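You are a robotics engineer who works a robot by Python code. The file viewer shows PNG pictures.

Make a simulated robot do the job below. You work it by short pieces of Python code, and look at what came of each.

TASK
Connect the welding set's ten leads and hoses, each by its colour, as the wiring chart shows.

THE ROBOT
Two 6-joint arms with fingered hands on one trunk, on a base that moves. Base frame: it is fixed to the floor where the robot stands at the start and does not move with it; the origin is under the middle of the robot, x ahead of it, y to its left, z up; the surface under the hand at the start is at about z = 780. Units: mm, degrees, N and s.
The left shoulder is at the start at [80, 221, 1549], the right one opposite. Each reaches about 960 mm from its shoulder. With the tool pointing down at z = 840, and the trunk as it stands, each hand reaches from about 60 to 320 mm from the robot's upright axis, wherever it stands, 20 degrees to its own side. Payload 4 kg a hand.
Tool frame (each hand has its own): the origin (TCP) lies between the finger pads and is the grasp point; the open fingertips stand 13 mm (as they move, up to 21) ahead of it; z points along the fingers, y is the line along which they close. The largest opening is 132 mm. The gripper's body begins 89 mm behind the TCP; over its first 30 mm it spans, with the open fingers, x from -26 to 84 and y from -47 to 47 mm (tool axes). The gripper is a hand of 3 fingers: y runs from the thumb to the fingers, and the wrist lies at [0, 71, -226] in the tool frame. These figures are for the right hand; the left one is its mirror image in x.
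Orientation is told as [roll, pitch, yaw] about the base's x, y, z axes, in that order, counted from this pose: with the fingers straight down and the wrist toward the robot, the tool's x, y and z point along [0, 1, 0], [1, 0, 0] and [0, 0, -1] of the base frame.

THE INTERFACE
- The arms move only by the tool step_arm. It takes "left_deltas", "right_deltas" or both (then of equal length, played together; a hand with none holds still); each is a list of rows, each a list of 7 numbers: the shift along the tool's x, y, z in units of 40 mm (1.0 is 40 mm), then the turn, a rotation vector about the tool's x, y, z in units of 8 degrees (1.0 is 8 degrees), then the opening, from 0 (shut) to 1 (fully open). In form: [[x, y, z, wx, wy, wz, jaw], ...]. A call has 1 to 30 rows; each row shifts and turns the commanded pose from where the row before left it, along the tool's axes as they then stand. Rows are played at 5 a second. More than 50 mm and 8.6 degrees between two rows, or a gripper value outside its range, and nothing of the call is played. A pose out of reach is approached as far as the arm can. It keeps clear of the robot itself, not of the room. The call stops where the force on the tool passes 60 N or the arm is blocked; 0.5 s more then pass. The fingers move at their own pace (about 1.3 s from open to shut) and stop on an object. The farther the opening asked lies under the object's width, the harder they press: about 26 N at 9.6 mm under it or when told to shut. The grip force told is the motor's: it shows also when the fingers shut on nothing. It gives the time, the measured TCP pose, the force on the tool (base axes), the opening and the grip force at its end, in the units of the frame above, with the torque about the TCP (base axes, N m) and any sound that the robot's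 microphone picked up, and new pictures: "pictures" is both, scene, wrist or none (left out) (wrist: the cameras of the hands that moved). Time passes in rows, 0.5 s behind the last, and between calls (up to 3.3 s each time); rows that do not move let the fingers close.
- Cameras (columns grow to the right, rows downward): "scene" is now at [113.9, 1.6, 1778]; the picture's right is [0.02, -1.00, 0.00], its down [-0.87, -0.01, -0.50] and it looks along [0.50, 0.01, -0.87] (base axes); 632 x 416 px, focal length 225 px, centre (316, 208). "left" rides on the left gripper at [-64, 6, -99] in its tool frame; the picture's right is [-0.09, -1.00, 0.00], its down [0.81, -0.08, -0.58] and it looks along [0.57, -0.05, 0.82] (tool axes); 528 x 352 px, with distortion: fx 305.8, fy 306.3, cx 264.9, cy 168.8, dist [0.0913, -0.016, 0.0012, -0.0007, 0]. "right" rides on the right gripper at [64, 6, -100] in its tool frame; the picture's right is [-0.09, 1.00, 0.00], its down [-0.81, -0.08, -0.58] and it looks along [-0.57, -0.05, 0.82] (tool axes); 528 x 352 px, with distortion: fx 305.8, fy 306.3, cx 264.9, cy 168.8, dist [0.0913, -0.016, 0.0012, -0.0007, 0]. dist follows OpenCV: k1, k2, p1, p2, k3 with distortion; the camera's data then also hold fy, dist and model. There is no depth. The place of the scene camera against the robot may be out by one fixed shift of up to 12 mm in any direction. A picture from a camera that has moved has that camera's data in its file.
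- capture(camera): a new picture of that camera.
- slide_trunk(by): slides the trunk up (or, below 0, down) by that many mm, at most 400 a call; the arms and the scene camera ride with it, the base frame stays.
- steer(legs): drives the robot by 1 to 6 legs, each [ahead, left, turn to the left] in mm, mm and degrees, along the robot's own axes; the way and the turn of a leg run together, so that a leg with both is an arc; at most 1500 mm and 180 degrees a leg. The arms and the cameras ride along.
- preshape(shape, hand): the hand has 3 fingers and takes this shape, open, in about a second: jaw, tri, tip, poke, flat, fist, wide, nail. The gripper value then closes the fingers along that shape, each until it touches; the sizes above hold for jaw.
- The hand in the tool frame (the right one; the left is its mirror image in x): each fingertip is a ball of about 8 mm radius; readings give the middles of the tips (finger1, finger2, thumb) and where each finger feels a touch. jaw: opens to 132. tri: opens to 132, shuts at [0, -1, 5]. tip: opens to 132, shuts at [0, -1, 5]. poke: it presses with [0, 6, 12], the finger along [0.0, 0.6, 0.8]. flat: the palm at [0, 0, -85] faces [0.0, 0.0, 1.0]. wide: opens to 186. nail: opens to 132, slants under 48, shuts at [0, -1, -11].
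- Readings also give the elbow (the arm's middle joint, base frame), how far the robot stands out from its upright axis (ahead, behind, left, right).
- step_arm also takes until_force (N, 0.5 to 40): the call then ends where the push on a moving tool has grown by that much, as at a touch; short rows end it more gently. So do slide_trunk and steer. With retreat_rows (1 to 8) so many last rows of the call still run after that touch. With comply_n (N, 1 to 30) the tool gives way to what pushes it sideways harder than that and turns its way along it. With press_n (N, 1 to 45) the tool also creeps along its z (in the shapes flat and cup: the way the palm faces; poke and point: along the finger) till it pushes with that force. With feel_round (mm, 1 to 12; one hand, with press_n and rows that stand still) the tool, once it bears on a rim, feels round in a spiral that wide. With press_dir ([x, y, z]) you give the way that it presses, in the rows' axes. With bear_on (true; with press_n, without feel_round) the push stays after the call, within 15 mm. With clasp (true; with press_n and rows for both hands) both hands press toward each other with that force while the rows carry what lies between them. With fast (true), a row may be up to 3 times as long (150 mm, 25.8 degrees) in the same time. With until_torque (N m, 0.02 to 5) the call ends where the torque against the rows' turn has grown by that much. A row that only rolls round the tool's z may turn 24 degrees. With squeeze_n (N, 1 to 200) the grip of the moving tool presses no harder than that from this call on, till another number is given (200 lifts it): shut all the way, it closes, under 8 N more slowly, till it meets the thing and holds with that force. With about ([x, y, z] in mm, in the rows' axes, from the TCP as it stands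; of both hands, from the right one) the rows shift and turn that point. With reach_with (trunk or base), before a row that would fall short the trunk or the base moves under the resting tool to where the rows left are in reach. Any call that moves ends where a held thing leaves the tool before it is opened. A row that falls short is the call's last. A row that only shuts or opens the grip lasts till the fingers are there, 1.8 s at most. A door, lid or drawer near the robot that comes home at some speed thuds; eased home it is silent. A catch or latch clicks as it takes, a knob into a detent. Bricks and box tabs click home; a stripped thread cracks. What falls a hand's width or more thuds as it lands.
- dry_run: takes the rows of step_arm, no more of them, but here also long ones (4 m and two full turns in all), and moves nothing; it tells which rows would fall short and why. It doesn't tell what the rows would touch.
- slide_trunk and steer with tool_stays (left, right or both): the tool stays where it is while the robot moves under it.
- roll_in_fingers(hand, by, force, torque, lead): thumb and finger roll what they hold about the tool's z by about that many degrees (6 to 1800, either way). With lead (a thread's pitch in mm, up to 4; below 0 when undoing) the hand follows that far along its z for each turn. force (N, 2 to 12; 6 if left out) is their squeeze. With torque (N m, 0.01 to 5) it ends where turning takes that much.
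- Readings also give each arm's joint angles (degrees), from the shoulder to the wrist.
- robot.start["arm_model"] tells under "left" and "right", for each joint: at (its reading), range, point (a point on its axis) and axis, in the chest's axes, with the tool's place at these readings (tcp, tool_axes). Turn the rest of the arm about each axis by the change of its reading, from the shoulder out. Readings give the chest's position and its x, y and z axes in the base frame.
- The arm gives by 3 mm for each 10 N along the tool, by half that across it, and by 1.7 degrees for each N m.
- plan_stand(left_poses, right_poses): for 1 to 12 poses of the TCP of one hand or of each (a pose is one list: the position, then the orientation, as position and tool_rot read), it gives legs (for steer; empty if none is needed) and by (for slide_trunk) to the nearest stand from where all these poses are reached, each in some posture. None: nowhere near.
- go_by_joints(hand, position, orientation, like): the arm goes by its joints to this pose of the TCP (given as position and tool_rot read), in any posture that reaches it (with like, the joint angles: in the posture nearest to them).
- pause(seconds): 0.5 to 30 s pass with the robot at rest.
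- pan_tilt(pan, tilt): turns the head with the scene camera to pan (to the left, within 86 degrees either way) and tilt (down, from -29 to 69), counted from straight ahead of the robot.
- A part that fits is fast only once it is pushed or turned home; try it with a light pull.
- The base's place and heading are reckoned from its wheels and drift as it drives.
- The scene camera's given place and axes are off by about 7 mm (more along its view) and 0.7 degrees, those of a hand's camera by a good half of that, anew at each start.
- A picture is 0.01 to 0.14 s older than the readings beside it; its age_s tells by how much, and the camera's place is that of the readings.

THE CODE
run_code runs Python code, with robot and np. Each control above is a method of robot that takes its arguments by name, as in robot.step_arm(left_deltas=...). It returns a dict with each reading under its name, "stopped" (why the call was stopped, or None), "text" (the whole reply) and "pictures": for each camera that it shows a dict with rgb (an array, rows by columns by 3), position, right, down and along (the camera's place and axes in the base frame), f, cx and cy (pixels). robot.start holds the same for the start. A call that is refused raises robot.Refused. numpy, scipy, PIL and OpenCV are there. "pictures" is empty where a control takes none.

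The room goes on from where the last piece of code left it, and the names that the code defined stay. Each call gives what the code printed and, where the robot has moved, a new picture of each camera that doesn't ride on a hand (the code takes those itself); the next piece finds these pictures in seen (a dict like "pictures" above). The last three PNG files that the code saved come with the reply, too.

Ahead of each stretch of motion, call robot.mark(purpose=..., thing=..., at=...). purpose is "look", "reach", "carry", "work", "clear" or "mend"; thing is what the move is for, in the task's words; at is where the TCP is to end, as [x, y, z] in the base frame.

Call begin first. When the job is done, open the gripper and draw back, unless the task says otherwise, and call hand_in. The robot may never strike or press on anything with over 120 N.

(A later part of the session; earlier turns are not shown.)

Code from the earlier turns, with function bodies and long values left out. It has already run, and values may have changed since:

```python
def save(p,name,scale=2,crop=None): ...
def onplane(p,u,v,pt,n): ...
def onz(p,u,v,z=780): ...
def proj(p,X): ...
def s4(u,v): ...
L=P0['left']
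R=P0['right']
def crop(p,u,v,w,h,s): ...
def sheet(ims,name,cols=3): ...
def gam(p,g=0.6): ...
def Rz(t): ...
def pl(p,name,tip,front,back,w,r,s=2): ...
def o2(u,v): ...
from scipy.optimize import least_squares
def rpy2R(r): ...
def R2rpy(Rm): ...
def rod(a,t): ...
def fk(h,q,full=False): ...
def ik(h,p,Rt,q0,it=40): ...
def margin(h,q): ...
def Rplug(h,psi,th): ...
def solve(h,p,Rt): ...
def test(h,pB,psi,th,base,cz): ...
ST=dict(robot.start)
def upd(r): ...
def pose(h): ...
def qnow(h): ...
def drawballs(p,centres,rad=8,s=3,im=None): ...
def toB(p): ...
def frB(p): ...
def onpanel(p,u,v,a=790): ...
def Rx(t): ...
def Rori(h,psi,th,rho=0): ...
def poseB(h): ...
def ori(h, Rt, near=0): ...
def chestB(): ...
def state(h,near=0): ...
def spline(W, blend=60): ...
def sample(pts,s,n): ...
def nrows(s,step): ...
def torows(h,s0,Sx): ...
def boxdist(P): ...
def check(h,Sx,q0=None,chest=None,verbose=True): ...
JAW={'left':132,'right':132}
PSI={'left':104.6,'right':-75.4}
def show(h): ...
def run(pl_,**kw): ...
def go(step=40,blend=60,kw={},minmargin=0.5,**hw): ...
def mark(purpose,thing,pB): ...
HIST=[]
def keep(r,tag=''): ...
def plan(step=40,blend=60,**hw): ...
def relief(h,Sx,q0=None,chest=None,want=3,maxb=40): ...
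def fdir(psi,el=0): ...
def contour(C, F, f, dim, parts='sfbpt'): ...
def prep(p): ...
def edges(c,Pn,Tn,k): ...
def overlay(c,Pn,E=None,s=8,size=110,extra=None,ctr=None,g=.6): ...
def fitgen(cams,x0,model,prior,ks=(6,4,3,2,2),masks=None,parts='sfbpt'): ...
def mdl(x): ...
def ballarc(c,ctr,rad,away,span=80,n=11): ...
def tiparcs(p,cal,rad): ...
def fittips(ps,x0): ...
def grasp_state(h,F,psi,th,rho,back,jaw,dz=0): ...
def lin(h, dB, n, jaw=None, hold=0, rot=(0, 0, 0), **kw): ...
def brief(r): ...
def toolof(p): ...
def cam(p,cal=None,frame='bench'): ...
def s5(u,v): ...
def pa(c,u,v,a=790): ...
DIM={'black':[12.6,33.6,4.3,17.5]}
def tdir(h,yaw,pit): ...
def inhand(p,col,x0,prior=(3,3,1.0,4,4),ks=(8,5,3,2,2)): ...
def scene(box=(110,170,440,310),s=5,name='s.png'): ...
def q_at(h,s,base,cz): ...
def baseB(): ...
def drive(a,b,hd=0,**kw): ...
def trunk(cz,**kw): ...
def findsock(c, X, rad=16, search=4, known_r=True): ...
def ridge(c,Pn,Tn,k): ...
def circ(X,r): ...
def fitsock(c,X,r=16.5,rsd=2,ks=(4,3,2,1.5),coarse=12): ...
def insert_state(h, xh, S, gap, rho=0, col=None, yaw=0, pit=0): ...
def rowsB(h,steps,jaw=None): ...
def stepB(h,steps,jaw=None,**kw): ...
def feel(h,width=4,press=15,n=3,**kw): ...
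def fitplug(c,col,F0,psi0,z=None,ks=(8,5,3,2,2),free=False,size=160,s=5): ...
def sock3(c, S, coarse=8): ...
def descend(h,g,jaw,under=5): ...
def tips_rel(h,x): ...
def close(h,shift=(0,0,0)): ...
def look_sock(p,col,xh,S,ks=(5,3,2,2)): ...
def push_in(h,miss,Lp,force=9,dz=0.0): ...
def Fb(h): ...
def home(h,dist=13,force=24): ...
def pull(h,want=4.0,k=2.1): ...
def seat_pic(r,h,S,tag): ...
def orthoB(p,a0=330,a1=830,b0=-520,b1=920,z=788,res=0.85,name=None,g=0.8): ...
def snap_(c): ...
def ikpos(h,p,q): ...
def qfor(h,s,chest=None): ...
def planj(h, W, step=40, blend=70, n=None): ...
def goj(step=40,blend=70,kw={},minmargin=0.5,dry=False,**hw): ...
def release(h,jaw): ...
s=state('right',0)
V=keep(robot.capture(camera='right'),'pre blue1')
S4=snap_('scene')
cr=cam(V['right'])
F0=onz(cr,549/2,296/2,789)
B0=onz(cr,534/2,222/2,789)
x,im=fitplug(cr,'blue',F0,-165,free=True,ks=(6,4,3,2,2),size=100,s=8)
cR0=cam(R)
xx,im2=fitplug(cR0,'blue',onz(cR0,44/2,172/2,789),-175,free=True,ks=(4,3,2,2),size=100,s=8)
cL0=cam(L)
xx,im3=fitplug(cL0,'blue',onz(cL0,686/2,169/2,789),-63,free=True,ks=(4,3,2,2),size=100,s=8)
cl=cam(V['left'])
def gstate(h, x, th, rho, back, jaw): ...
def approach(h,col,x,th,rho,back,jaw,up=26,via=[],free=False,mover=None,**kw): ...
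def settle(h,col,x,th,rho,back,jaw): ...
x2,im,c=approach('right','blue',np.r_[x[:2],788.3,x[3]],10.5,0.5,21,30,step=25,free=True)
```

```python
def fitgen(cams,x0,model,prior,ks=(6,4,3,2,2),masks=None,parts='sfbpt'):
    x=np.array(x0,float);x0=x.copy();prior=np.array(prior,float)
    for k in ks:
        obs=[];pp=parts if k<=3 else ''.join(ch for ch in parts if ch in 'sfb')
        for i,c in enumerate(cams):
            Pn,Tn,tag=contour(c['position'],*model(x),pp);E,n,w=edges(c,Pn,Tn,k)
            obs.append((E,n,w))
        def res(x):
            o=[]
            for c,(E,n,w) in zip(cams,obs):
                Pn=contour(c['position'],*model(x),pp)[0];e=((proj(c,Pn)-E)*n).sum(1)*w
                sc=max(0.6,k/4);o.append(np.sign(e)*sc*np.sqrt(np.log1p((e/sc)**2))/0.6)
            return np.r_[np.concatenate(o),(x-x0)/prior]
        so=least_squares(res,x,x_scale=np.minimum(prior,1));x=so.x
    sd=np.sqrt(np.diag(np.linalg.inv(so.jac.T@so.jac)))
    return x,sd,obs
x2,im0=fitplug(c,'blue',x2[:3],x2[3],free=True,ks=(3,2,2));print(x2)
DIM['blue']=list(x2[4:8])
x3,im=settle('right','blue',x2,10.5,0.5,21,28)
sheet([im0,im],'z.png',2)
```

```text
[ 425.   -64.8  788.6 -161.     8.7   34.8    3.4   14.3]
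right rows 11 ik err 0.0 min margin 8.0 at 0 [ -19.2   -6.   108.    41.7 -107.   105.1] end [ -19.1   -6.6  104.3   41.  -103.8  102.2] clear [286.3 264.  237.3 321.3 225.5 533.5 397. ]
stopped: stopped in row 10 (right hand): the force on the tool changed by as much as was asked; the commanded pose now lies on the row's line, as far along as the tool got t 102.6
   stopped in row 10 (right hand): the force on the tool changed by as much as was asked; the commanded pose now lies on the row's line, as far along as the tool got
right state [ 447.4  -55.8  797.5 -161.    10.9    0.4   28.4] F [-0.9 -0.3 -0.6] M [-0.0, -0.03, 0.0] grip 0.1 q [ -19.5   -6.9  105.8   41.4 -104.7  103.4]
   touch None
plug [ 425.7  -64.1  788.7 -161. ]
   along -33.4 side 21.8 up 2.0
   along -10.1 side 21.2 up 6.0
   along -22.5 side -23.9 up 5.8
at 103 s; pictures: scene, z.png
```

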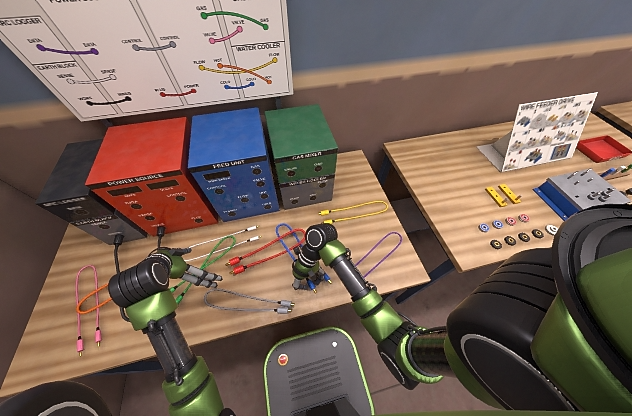

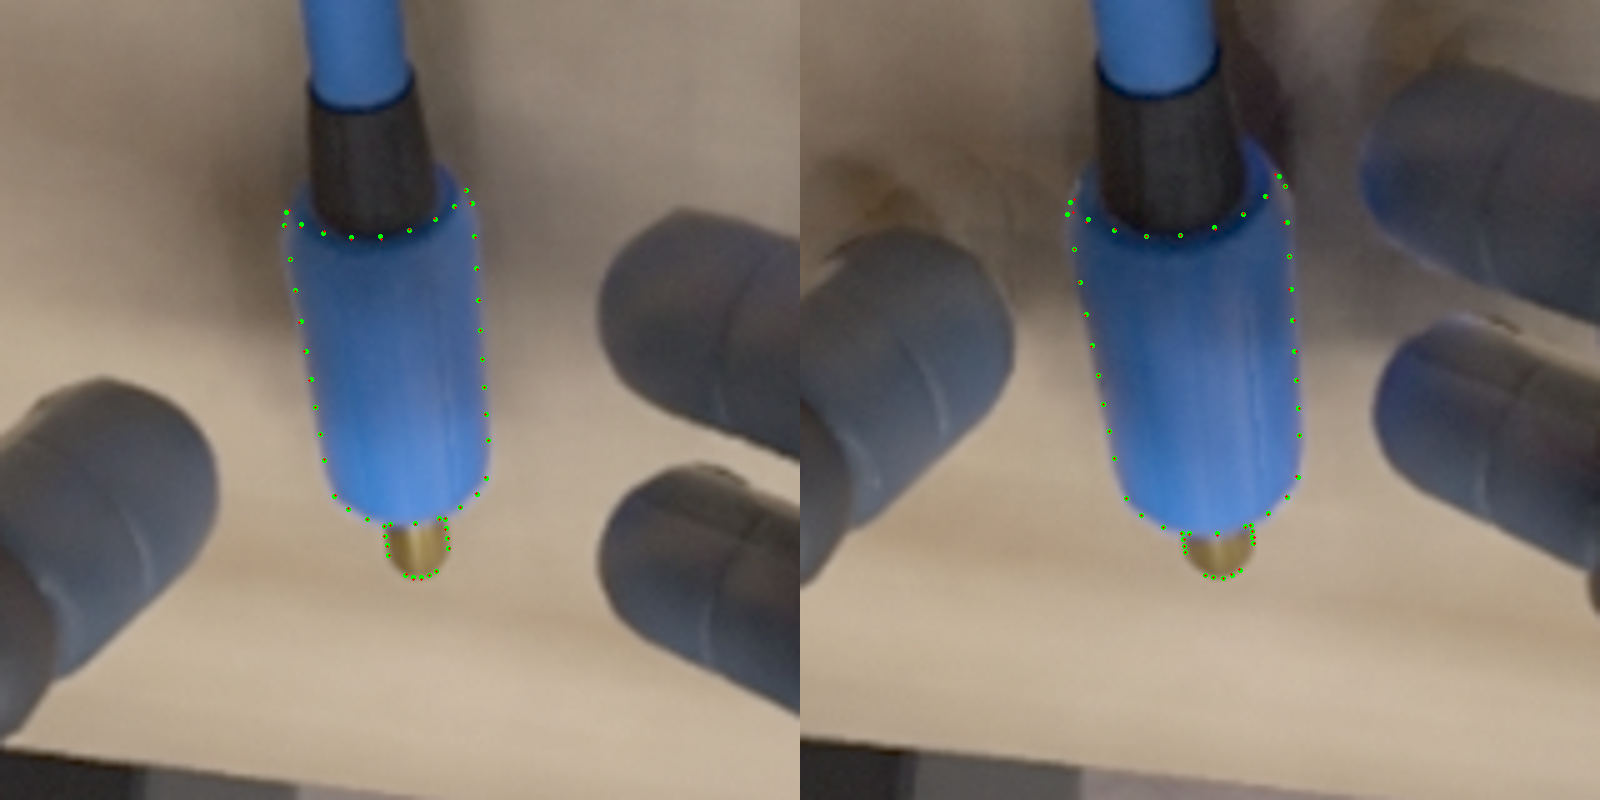

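```python
r=close('right',shift=1.3*fdir(-161)+[0,0,-2])
V=keep(r,'grip blue1')
xh,sd,im=inhand(V['right'],'blue',[-19.5,0.5,11,0,10.5],prior=(5,5,5,5,8));print(xh)
im.save('z.png')
pl_=goj(step=40,right=[[450,-56,850,-160,10,0,0],[520,-40,980],[640,-20,1200],[660,-20,1390,10,80,0,0]],dry=True);print(pl_['right'][0][::2])
```

```text
stopped: None t 103.7
right state [ 446.8  -57.2  796.4 -161.1   10.7    0.4   13.4] F [ 0.8 -0.6  3.3] M [-0.07, -0.1, 0.0] grip 23.4 q [ -19.5   -7.   106.    41.2 -104.6  103.4]
   touch [[15.2, 13.7, 12.1], [-10.8, 9.0, 7.1], [0.1, -7.3, 6.0]]
   tips [[11.9, 16.6, 4.1], [-11.9, 15.8, 5.8], [0.2, -15.7, 4.2]]
[-19.4   0.9  11.5  -0.2  10.8]
right rows 41 ik err 0.0 min margin 2.8 at 20 [ -35.1   -6.8  144.2  -14.9 -103.4    9.9] end [-43.6  35.1 136.2 -73.3 -95.3 -88.1] clear [255.9 263.8 237.4 156.8 225.1 354.9 376.6]
[[ 447.3  -57.   804.8 -161.    10.6    0.3    0. ]
 [ 456.9  -54.4  860.4 -155.9    3.5    2.4    0. ]
 [ 472.1  -51.   891.  -148.    -8.1    8.9    0. ]
 [ 486.7  -47.6  918.2 -141.4  -16.8   16.5    0. ]
 [ 501.4  -44.3  945.4 -135.6  -23.5   25.1    0. ]
 [ 516.1  -41.   972.6 -130.2  -28.2   34.2    0. ]
 [ 530.8  -38.2  999.9 -124.7  -30.8   43.7    0. ]
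 [ 545.7  -35.7 1027.1 -118.2  -30.9   53.3    0. ]
 [ 560.5  -33.2 1054.3 -108.7  -26.7   62.7    0. ]
 [ 575.4  -30.8 1081.5  -91.2  -13.4   71.     0. ]
 [ 590.2  -28.3 1108.7  -57.1   17.4   75.5    0. ]
 [ 605.   -25.8 1135.9  -18.7   53.3   72.9    0. ]
 [ 619.9  -23.4 1163.1    1.7   71.8   65.3    0. ]
 [ 633.4  -21.2 1190.7   10.6   79.5   56.1    0. ]
 [ 641.7  -20.1 1220.1   15.    83.    46.6    0. ]
 [ 645.4  -20.  1250.8   17.    84.7   37.2    0. ]
 [ 648.6  -20.  1281.8   17.3   85.1   28.2    0. ]
 [ 651.9  -20.  1312.7   16.2   84.6   19.6    0. ]
 [ 655.1  -20.  1343.6   14.2   83.4   11.4    0. ]
 [ 658.4  -20.  1374.5   11.5   81.4    3.7    0. ]
 [ 660.   -20.  1390.    10.    80.     0.     0. ]]
at 104 s; pictures: scene, z.png
```

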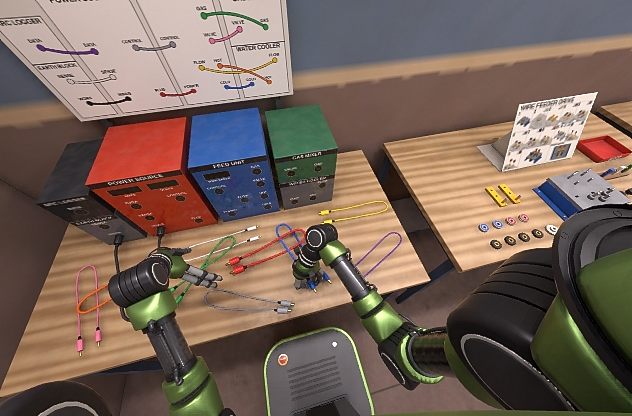

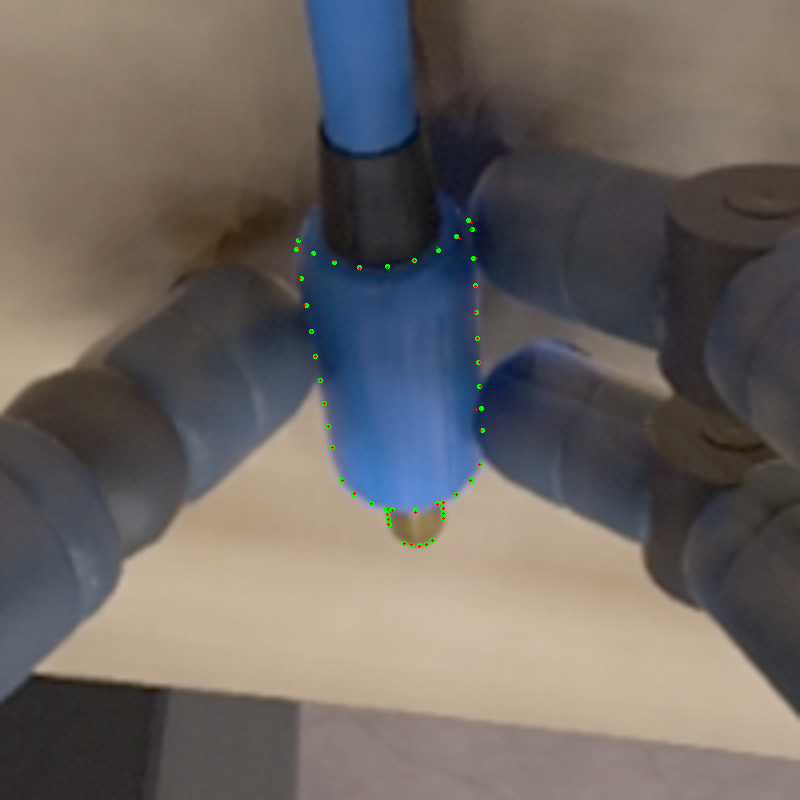

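```python
mark('carry','blue lead',[762,-70,833])
r=goj(step=40,right=[[452,-56,850,-160,10,0,0],[540,-45,980],[655,-35,1200],[665,-35,1390,10,80,0,0]],kw=dict(pictures='wrist'))
V=keep(r,'high blue1');print(r.get('right_touch'),ST['right_fingertips'])
xh,sd,im=inhand(V['right'],'blue',xh,prior=(5,5,5,5,8));print(xh);im.save('z.png')
Vl=snap_('left');save(gam(Vl,.7),'l.png',2)
S4=snap_('scene');orthoB(S4,name='o.png')
```

```text
right rows 41 ik err 0.0 min margin 4.3 at 32 [-35.5  15.3 142.7 -49.8 -98.2 -52.7] end [-41.1  34.8 137.3 -70.9 -95.3 -89. ] clear [243.4 262.5 236.1 145.5 223.8 348.8 372. ]
stopped: stopped in row 12 (right hand): the held thing left the tool; the commanded pose is now the measured one t 106.4
   heard: thud
   stopped in row 12 (right hand): the held thing left the tool; the commanded pose is now the measured one
right state [ 517.6  -47.5  949.1 -134.8  -24.9   27.6    0.2] F [ 0.6  0.6 -0.4] M [0.01, 0.01, -0.02] grip 4.0 q [ -28.4  -11.5  135.1   20.1 -107.8   68.3]
None [[11.9, 7.8, 5.5], [-12.4, 7.6, 5.1], [0.2, -6.4, 4.5]]
[-19.6   1.7  15.2  -2.9  17.9]
at 106 s; pictures: scene, z.png, l.png, o.png
```

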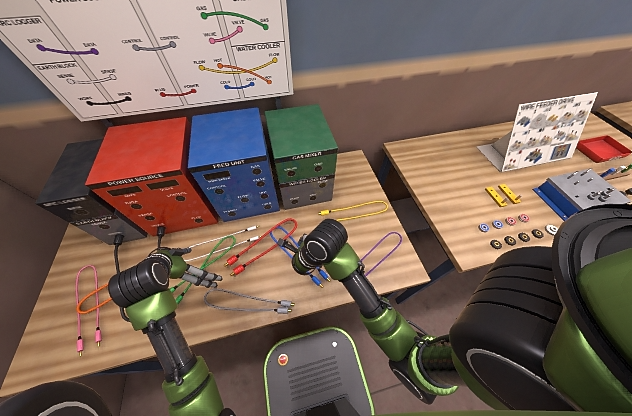

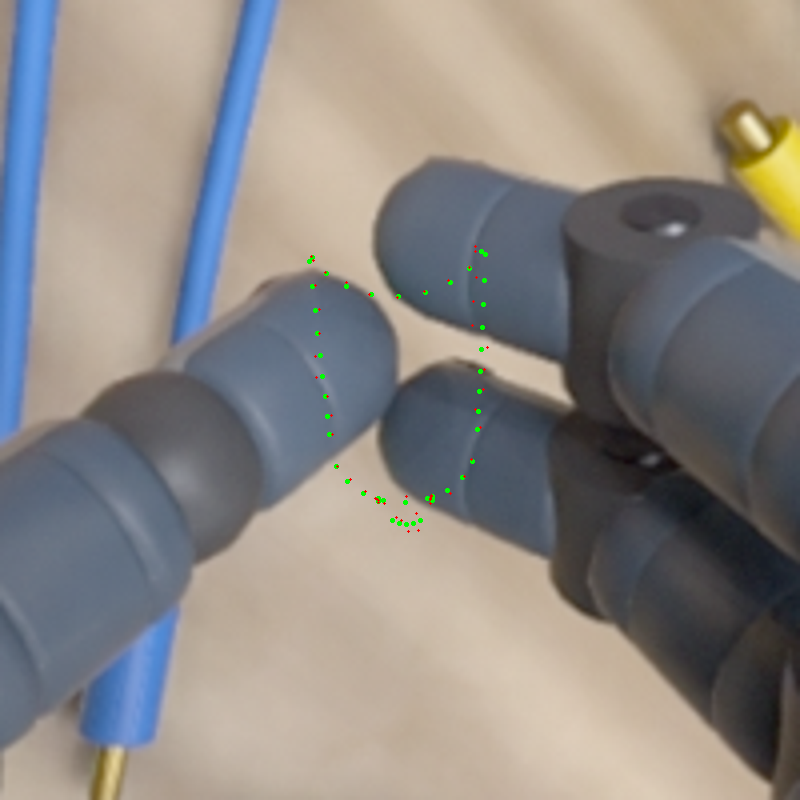

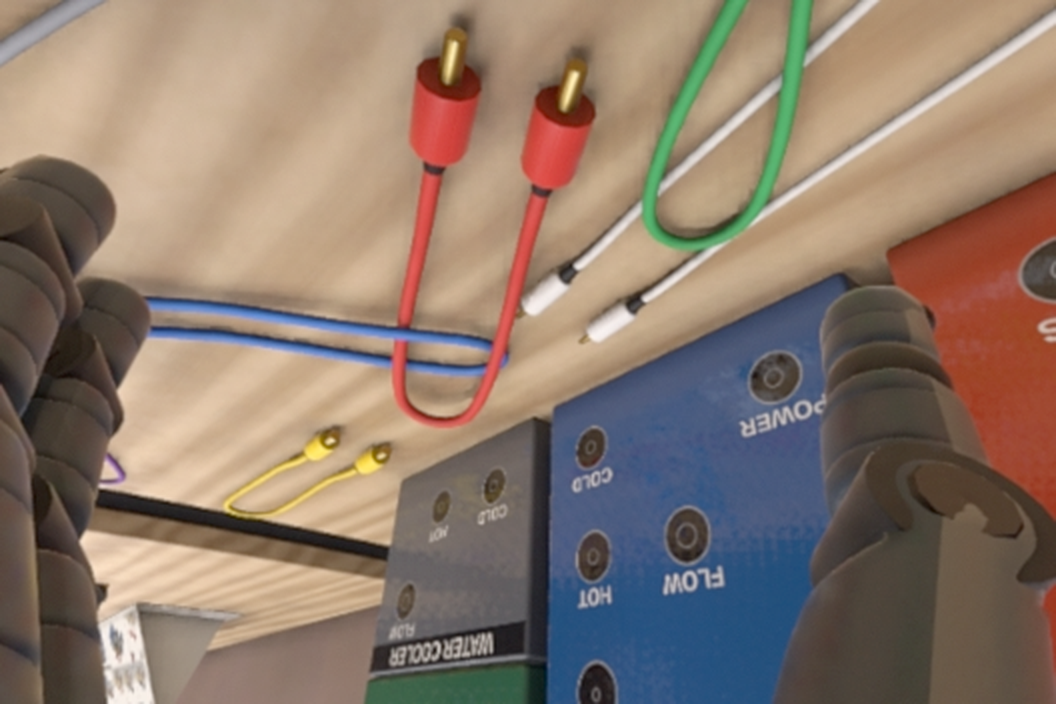

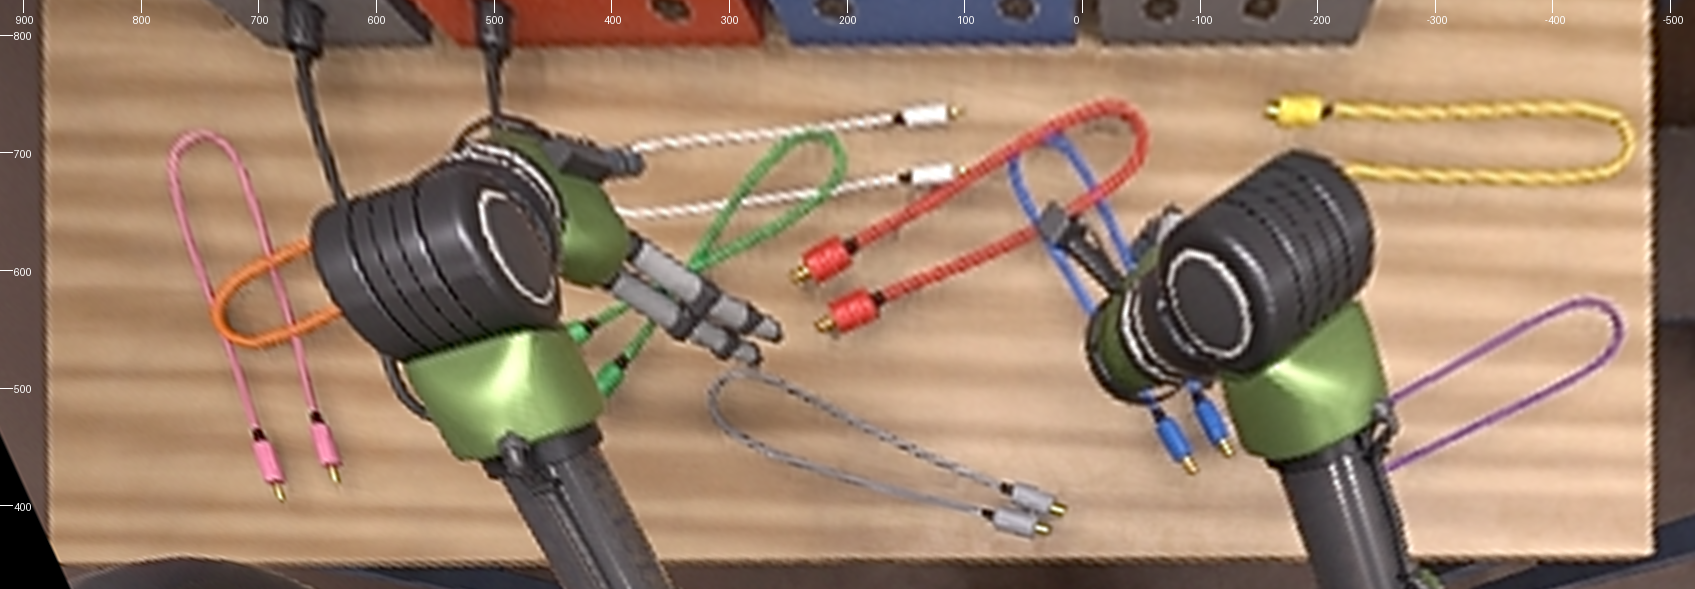

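```python
cr=cam(V['right']);save(gam(V['right'],.7),'r.png',2)
S4c=cam(S4)
def fromortho(u,v,a1=830,b1=920,res=0.85): return np.array([a1-v*res,b1-u*res,788.])
F0=fromortho(1186,458);B0=fromortho(1163,420);ps=np.degrees(np.arctan2(*(F0-B0)[[1,0]]));print(F0,ps)
robot.mark(purpose='mend',thing='blue lead',at=[float(v) for v in frB([460,-75,797])])
r=upd(robot.preshape(shape='nail',hand='right'));JAW['right']=132;print(r['text'])
```

```text
[440.7 -88.1 788. ] -148.81502534126153
time: 107.3
left_position: [587.4, 116.0, 940.2]
left_tool_rot: [21.9, 0.0, -159.2]
left_ft_force: [0.0, -0.9, 1.4]
left_moment: [-0.02, -0.05, -0.02]
left_gripper_width: 131.9
left_finger_force: 0.0
left_shape: jaw
left_fingertips: [[-11.7, 73.5, 5.7], [12.1, 74.3, 4.6], [-0.2, -74.9, 5.6]]
left_joint angles: [15.7, -15.4, 0.0, 135.9, 3.3, -75.8, -151.8]
left_elbow: [178.2, 163.8, 1008.8]
right_position: [488.1, -177.2, 948.4]
right_tool_rot: [24.6, -27.3, -59.6]
right_ft_force: [0.4, 0.1, -0.1]
right_moment: [-0.02, -0.02, -0.03]
right_gripper_width: 130.0
right_finger_force: 0.0
right_shape: nail
right_fingertips: [[12.4, 67.2, 7.5], [-12.4, 65.9, 8.6], [-0.5, -69.8, 5.3]]
right_joint angles: [-28.4, -11.5, 0.0, 135.0, 20.4, -107.9, 68.7]
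right_elbow: [92.9, -273.8, 1003.9]
trunk travel left (down, up): [-633.0, 207.0]
robot x, y, heading: [107.3, -27.6, -14.4]
stands out: [507.0, 290.0, 367.0, 318.0]
chest position: [107.8, -28.6, 1380.9]
chest axes: [[0.9687, -0.2484, -0.001], [0.2484, 0.9687, -0.0003], [0.001, 0.0, 1.0]]
head pan, tilt: [-14.0, 55.9]
at 107 s; pictures: scene, r.png
```

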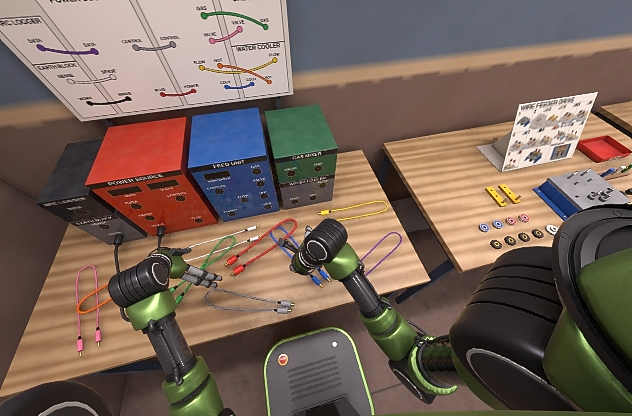

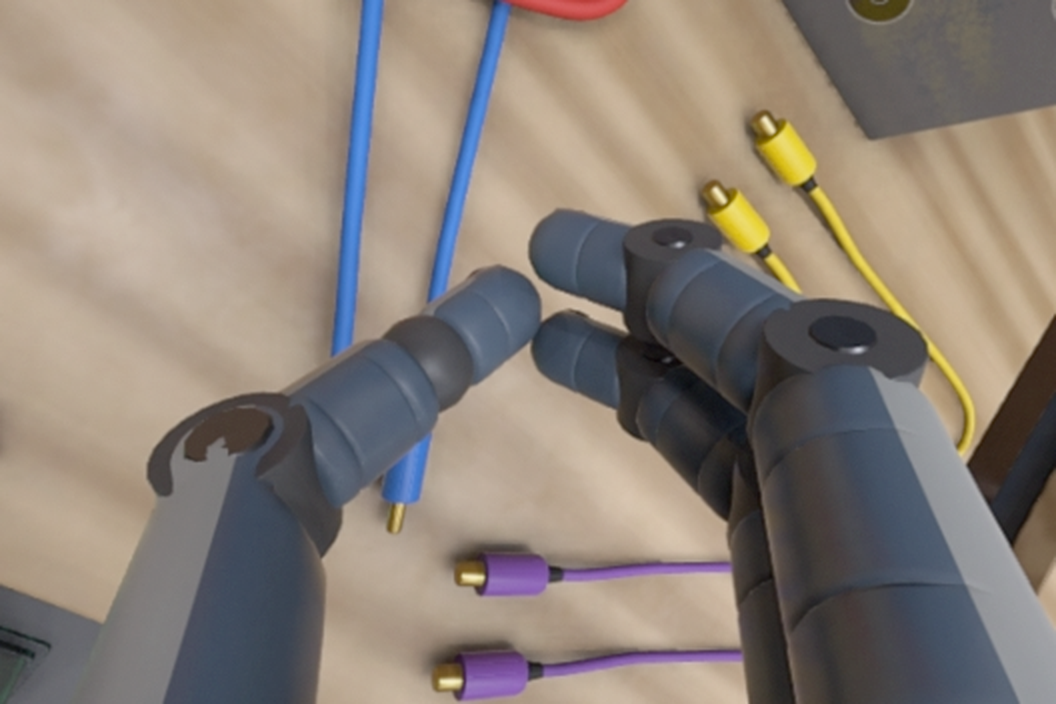

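```python
x=np.r_[F0[:2]+[-3,-4],788.7,-150]
g=gstate('right',x,9,0.5,21,30);g1=g.copy();g1[2]+=32;g1[:3]-=6*fdir(x[3])
r=goj(right=[g1],kw=dict(pictures='wrist'))
V=keep(r,'pre blue1');cr=cam(V['right']);print(ST['right_fingertips'],ST['right_gripper_width'])
x2,im=fitplug(cr,'blue',x[:3],x[3],ks=(20,14,10,6,4,3,2));print(x2);im.save('z.png')
save(gam(V['right'],.7),'r.png',2.5)
Vl=snap_('left');save(gam(Vl,.7),'l.png',2)
```

```text
right rows 9 ik err 0.0 min margin -1.2 at 8 [ -16.4   -3.8  107.7   41.3 -116.2   94.8] end [ -16.4   -3.8  107.7   41.3 -116.2   94.8] clear [277.3 251.4 231.4 255.  208.  519.7 381.4]
Traceback (most recent call last):
  File "code58", line 4, in <module>
    r=goj(right=[g1],kw=dict(pictures='wrist'))
  File "code50", line 36, in goj
    assert dry or (e<2 and mg>minmargin),'infeasible'
           ^^^^^^^^^^^^^^^^^^^^^^^^^^^^^
AssertionError: infeasible
at 107 s; pictures: none, as the robot has not moved
```

```python
r=trunk(1420)
r=goj(right=[g1],kw=dict(pictures='wrist'))
V=keep(r,'pre blue1');cr=cam(V['right']);print(ST['right_fingertips'],ST['right_gripper_width'])
x2,im=fitplug(cr,'blue',x[:3],x[3],ks=(20,14,10,6,4,3,2));print(x2);im.save('z.png')
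save(gam(V['right'],.7),'r.png',2.5)
Vl=snap_('left');save(gam(Vl,.7),'l.png',2)
```

```text
stopped: None t 108.7
chest [109.1, -28.7, 1418.2]
right rows 9 ik err 0.0 min margin 3.6 at 8 [ -16.5   -4.4  102.1   39.5 -111.4   90.4] end [ -16.5   -4.4  102.1   39.5 -111.4   90.4] clear [277.3 251.4 231.4 255.6 208.  522.6 382.8]
stopped: None t 111.1
right state [ 463.4  -78.3  826.7 -149.9    8.8    0.3   30.4] F [ 0.2  0.8 -0.1] M [0.01, -0.01, 0.06] grip 0.2 q [ -16.5   -4.9  102.7   39.6 -111.2   90.2]
[[11.8, 21.9, -12.1], [-11.9, 22.6, -12.3], [-0.1, -22.6, -13.2]] 30.4
[ 436.9  -89.7  788.7 -148.9]
at 111 s; pictures: scene, z.png, r.png, l.png
```

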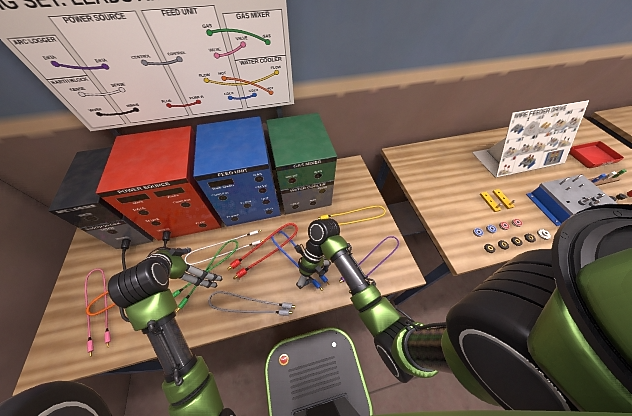

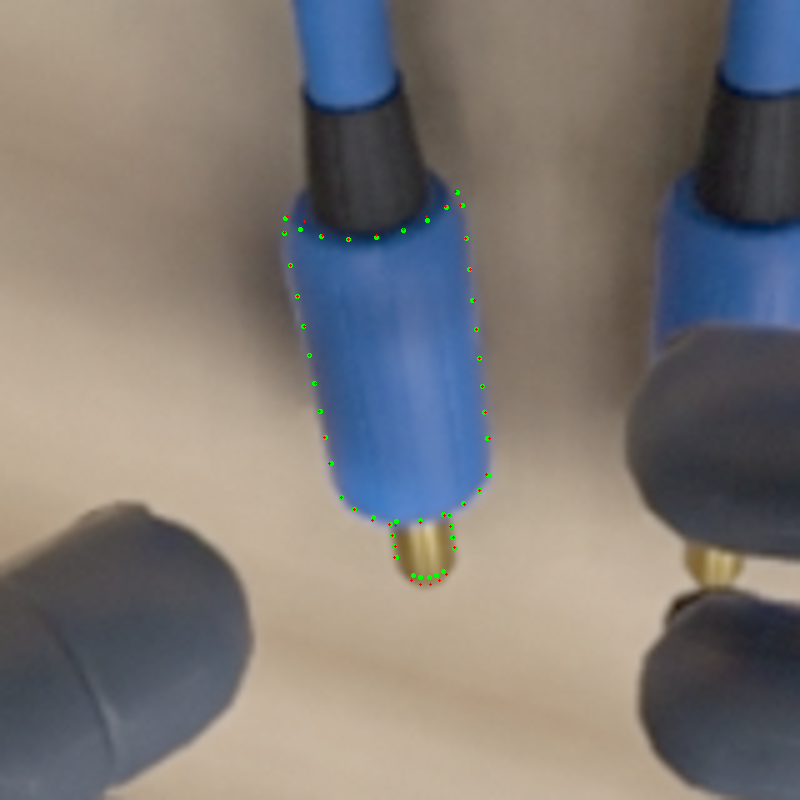

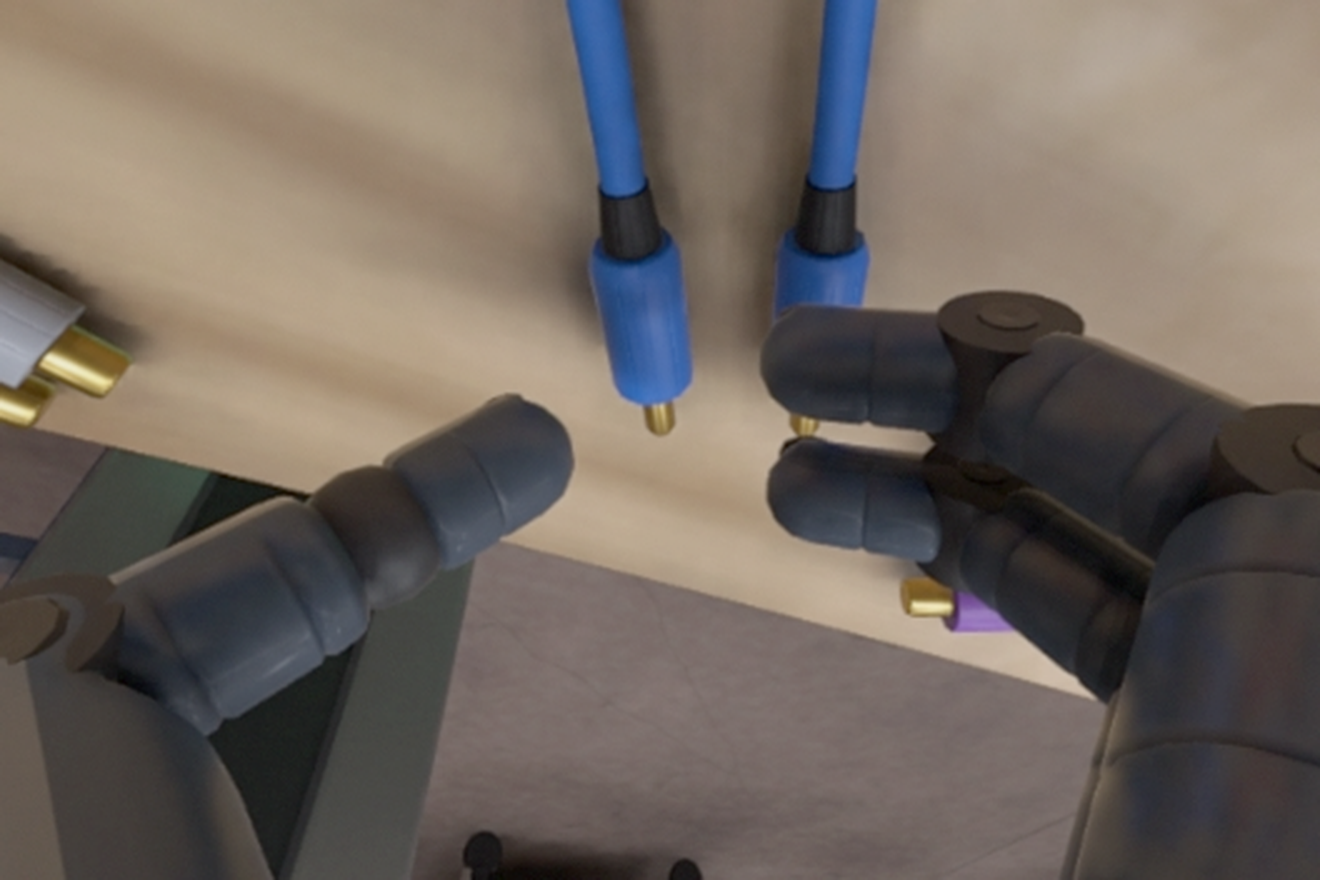

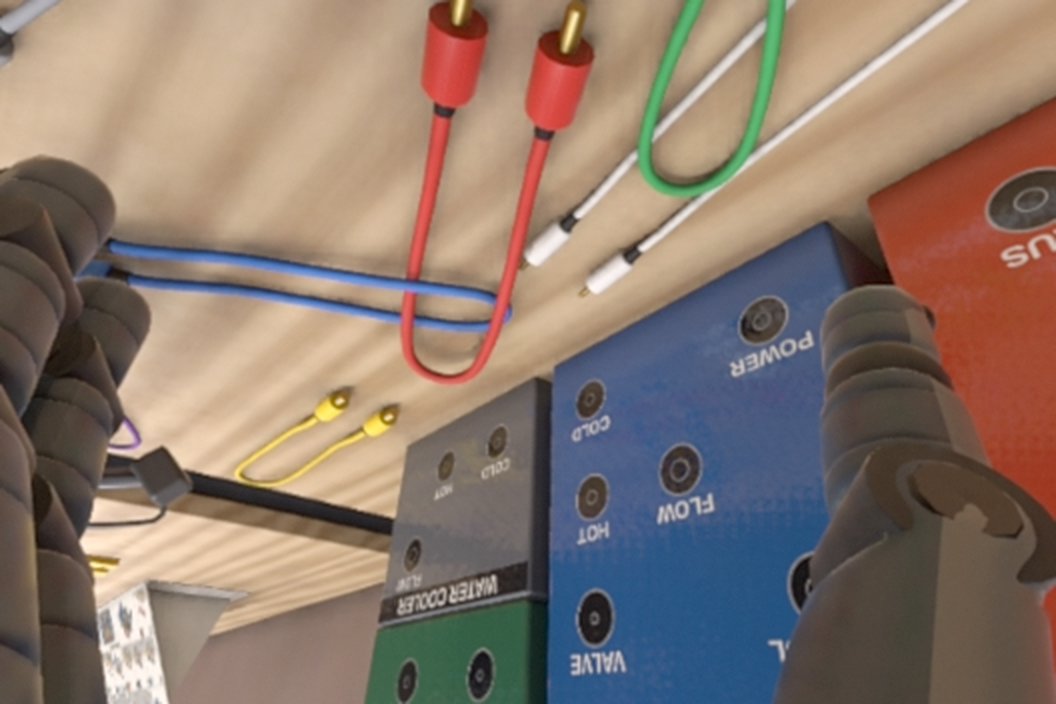

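```python
ct=cam(V['right'],frame='tool')
for n,(u,v),xx in (('DIP rear',(1008,318),22.5),('PIP rear',(1330,445),24)):
    print(n,onplane(ct,u/2.5-.5,v/2.5-.5,[xx,0,0],[1,0,0]))
pj=[p for p in HIST if p.get('tag')=='pre blue1' and p.get('hand')=='right'][0];cj=cam(pj,frame='tool')
print('jaw DIP',onplane(cj,770/2-.5,232/2-.5,[22.5,0,0],[1,0,0]),pj['tips'])
print('plug2 back',onz(cr,826/2.5,232/2.5,788.7),'plug1 back',onz(cr,633/2.5,240/2.5,788.7),'pin2',onz(cr,803/2.5,425/2.5,788.7))
sheet([crop(gam(V['right'],.45),205,178,60,60,12),crop(gam(V['right'],.45),325,175,70,70,10)],'z.png',2)
```

```text
DIP rear [ 22.5  41.5 -24. ]
PIP rear [ 24.   55.5 -51.4]
jaw DIP [ 22.5  38.9 -16.1] [[ 12.3  25.4   5.1]
 [-11.8  24.6   5.3]
 [  0.2 -26.2   4. ]]
plug2 back [ 482.5 -105.2  788.7] plug1 back [466.1 -72.5 788.7] pin2 [ 437.4 -128.5  788.7]
at 111 s; pictures: z.png
```

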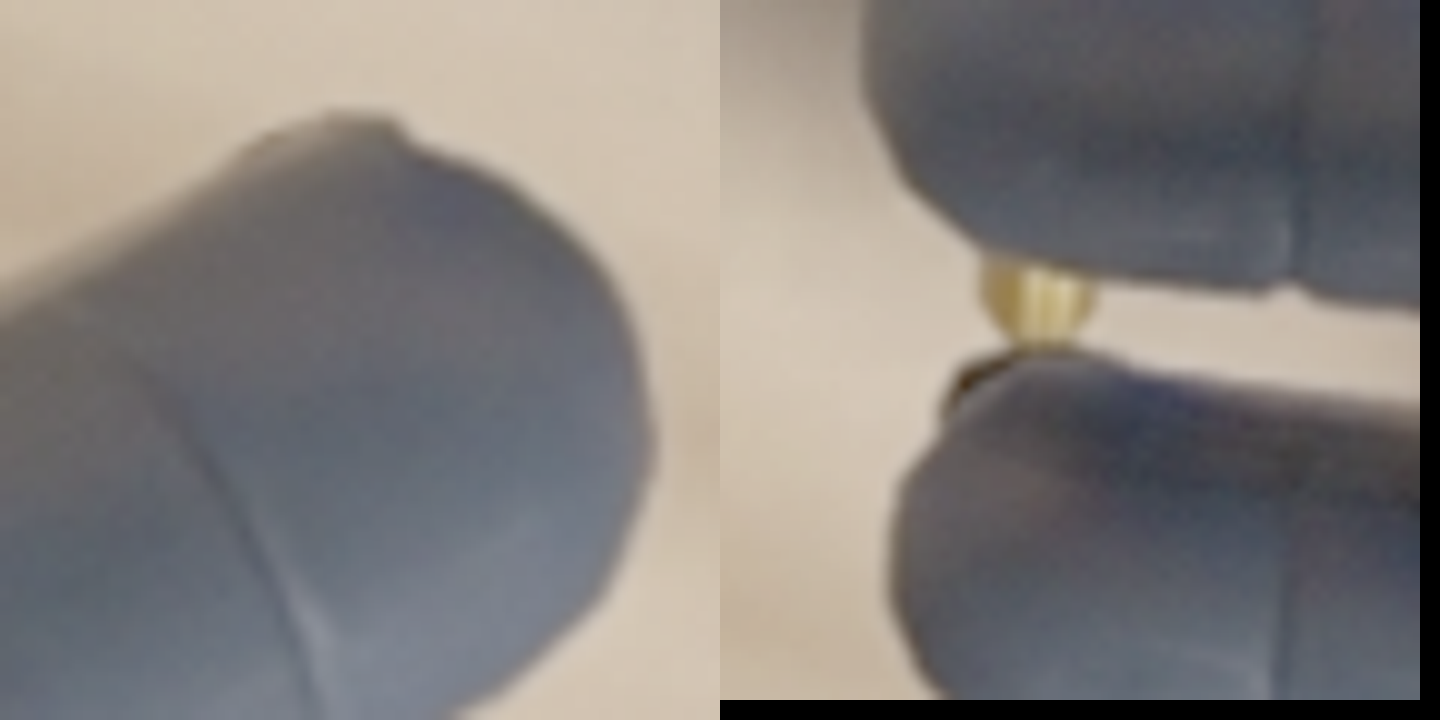

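```python
def gnail(h,x,th,rho,back,jaw,side=0):
    Rt=Rori(h,x[3],th,rho);sg=1 if h=='right' else -1
    low=min((Rt@np.array([0,-(jaw/2+7.5),-13.0]))[2]-10.8,(Rt@np.array([12*sg,jaw/2+7,-12.0]))[2]-9.4)
    zt=779.7-low;G=np.array(x[:3],float)-back*fdir(x[3])+side*Rt[:,1];zz=(zt-G[2])/-Rt[2,2]
    return np.r_[G-Rt@[0,0,zz],x[3],th,rho,jaw]
def descend(h,g,jaw,under=5,force=2.5):
    s=state(h,PSI[h]);s[6]=JAW[h];g=np.array(g,float);g[6]=jaw
    top=g.copy();top[2]+=4
    d=max(np.linalg.norm(top[:3]-s[:3])/4.8,np.abs(top[3:6]-s[3:6]).max()/1.5);n=max(2,int(np.ceil(d)))
    Sx=[]
    for i in range(1,n+1):
        t=i/n;u=min(1,t*1.6);u=u*u*(3-2*u)*0.5+0.5*u;w=s+(top-s)*u;w[2]=s[2]+(top[2]-s[2])*t;Sx.append(w)
    for k in range(1,int((4+under)/1.5)+1):
        w=top.copy();w[2]-=1.5*k;Sx.append(w)
    Q,e,mg=check(h,np.array(Sx));assert e<2 and mg>0
    r=upd(robot.step_arm(**{h+'_deltas':torows(h,s,Sx)},until_force=force,pictures='wrist'));JAW[h]=jaw;PSI[h]=g[3]
    brief(r);show(h);print('   touch',r.get(h+'_touch'));return r
g=gnail('right',x2,9,1,18.5,26,side=-1.5);print(g)
r=descend('right',g,26,force=5)
c=cam(keep(r,'at blue')['right']);x3,im=fitplug(c,'blue',x2[:3],x2[3]);print('plug',x3,ST['right_fingertips']);tips_rel('right',x3)
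im.save('z.png');save(gam(c,.7),'r.png',2)
```

```text
[ 450.8  -79.9  778.8 -148.9    9.     1.    26. ]
right rows 16 ik err 0.0 min margin 4.2 at 0 [ -16.3   -4.5  101.3   39.3 -110.8   89.4] end [ -17.2   -5.6   94.5   37.1 -104.6   84.2] clear [277.5 251.6 231.8 308.  208.2 523.2 383.2]
stopped: stopped in row 11 (right hand): the force on the tool changed by as much as was asked; the commanded pose now lies on the row's line, as far along as the tool got t 113.8
   stopped in row 11 (right hand): the force on the tool changed by as much as was asked; the commanded pose now lies on the row's line, as far along as the tool got
right state [ 451.3  -79.5  788.4 -149.3    8.8    1.    26.9] F [ 0.6 -0.   0.5] M [0.02, -0.0, 0.01] grip 0.1 q [ -17.5   -6.4   98.    37.5 -105.9   86.3]
   touch None
plug [ 435.2  -90.3  788.7 -149. ] [[12.3, 20.8, -9.6], [-12.1, 21.1, -11.4], [0.5, -22.8, -12.1]]
   along -32.9 side 19.8 up 7.7
   along -9.0 side 19.9 up 13.2
   along -21.9 side -23.9 up 11.2
at 114 s; pictures: scene, z.png, r.png
```

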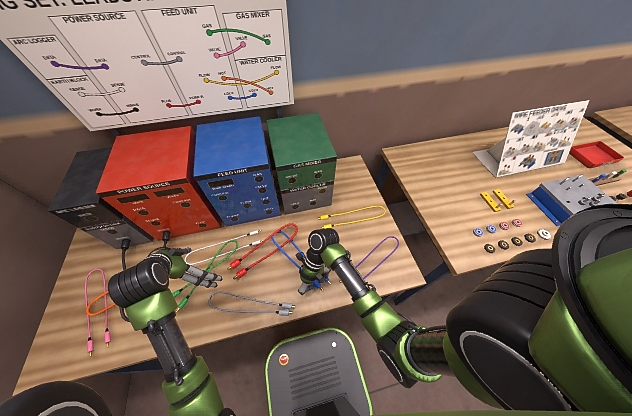

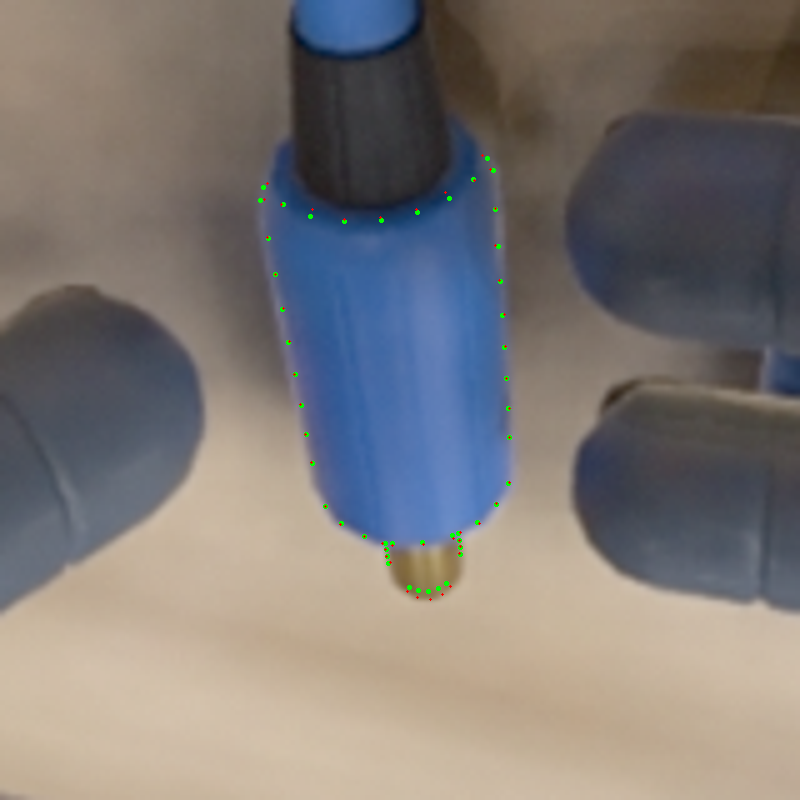

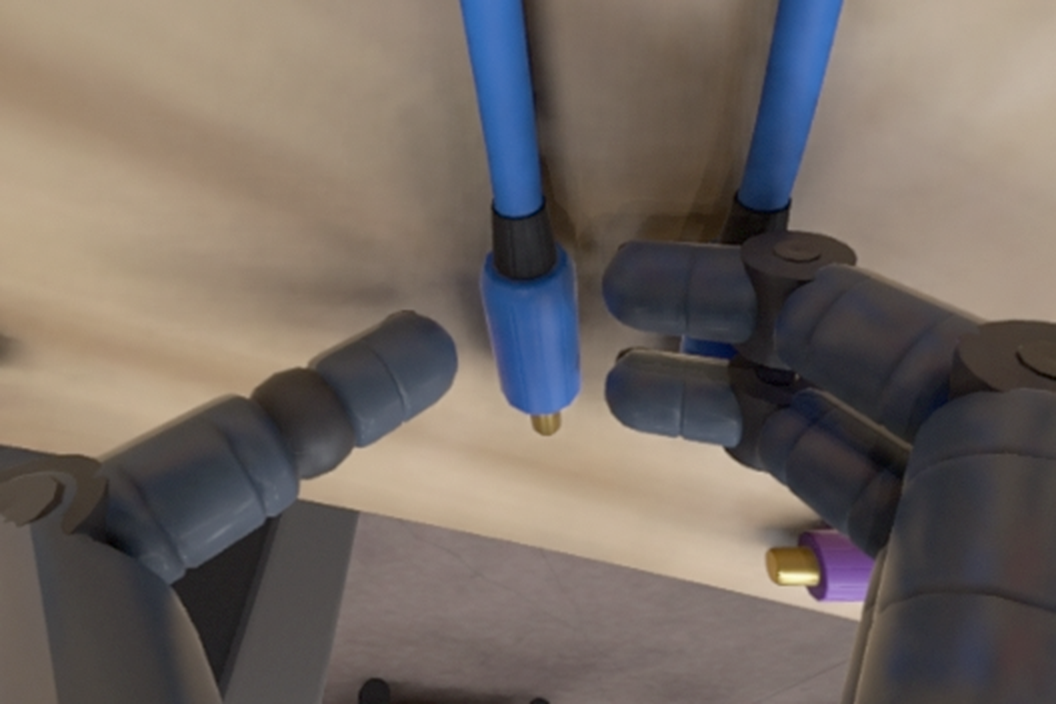

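```python
p,Rt=poseB('right');yv=Rt[:,1].copy();yv[2]=0;fv=fdir(-149)
st=[-4*yv+0.6*fv+[0,0,-1.2]]*4+[-0.5*yv+[0,0,-1.3]]*7
r=stepB('right',st,until_force=6,pictures='wrist')
c=cam(keep(r,'at blue')['right']);x3b,im=fitplug(c,'blue',x3[:3]-12*yv,x3[3],ks=(14,10,6,4,3,2));print('plug',x3b,ST['right_fingertips']);tips_rel('right',x3b)
im.save('z.png');save(gam(c,.7),'r.png',2)
```

```text
stopped: stopped in row 11 (right hand): the force on the tool changed by as much as was asked; the commanded pose now lies on the row's line, as far along as the tool got t 117.0
   stopped in row 11 (right hand): the force on the tool changed by as much as was asked; the commanded pose now lies on the row's line, as far along as the tool got
right state [ 439.4  -63.6  779.4 -149.3    8.7    0.9   26.4] F [-1.3 -0.5  5.2] M [0.1, 0.02, 0.01] grip 0.0 q [ -20.4   -7.2   97.2   38.1 -103.    87.6]
   touch [None, None, [4.8, -19.7, -2.2]]
plug [ 426.6  -75.4  788.7 -154.4] [[12.4, 22.2, -10.9], [-12.1, 21.1, -11.4], [0.5, -22.8, -12.1]]
   along -32.5 side 15.6 up -0.0
   along -8.3 side 16.6 up 4.2
   along -16.9 side -28.2 up 2.3
at 117 s; pictures: scene, z.png, r.png
```

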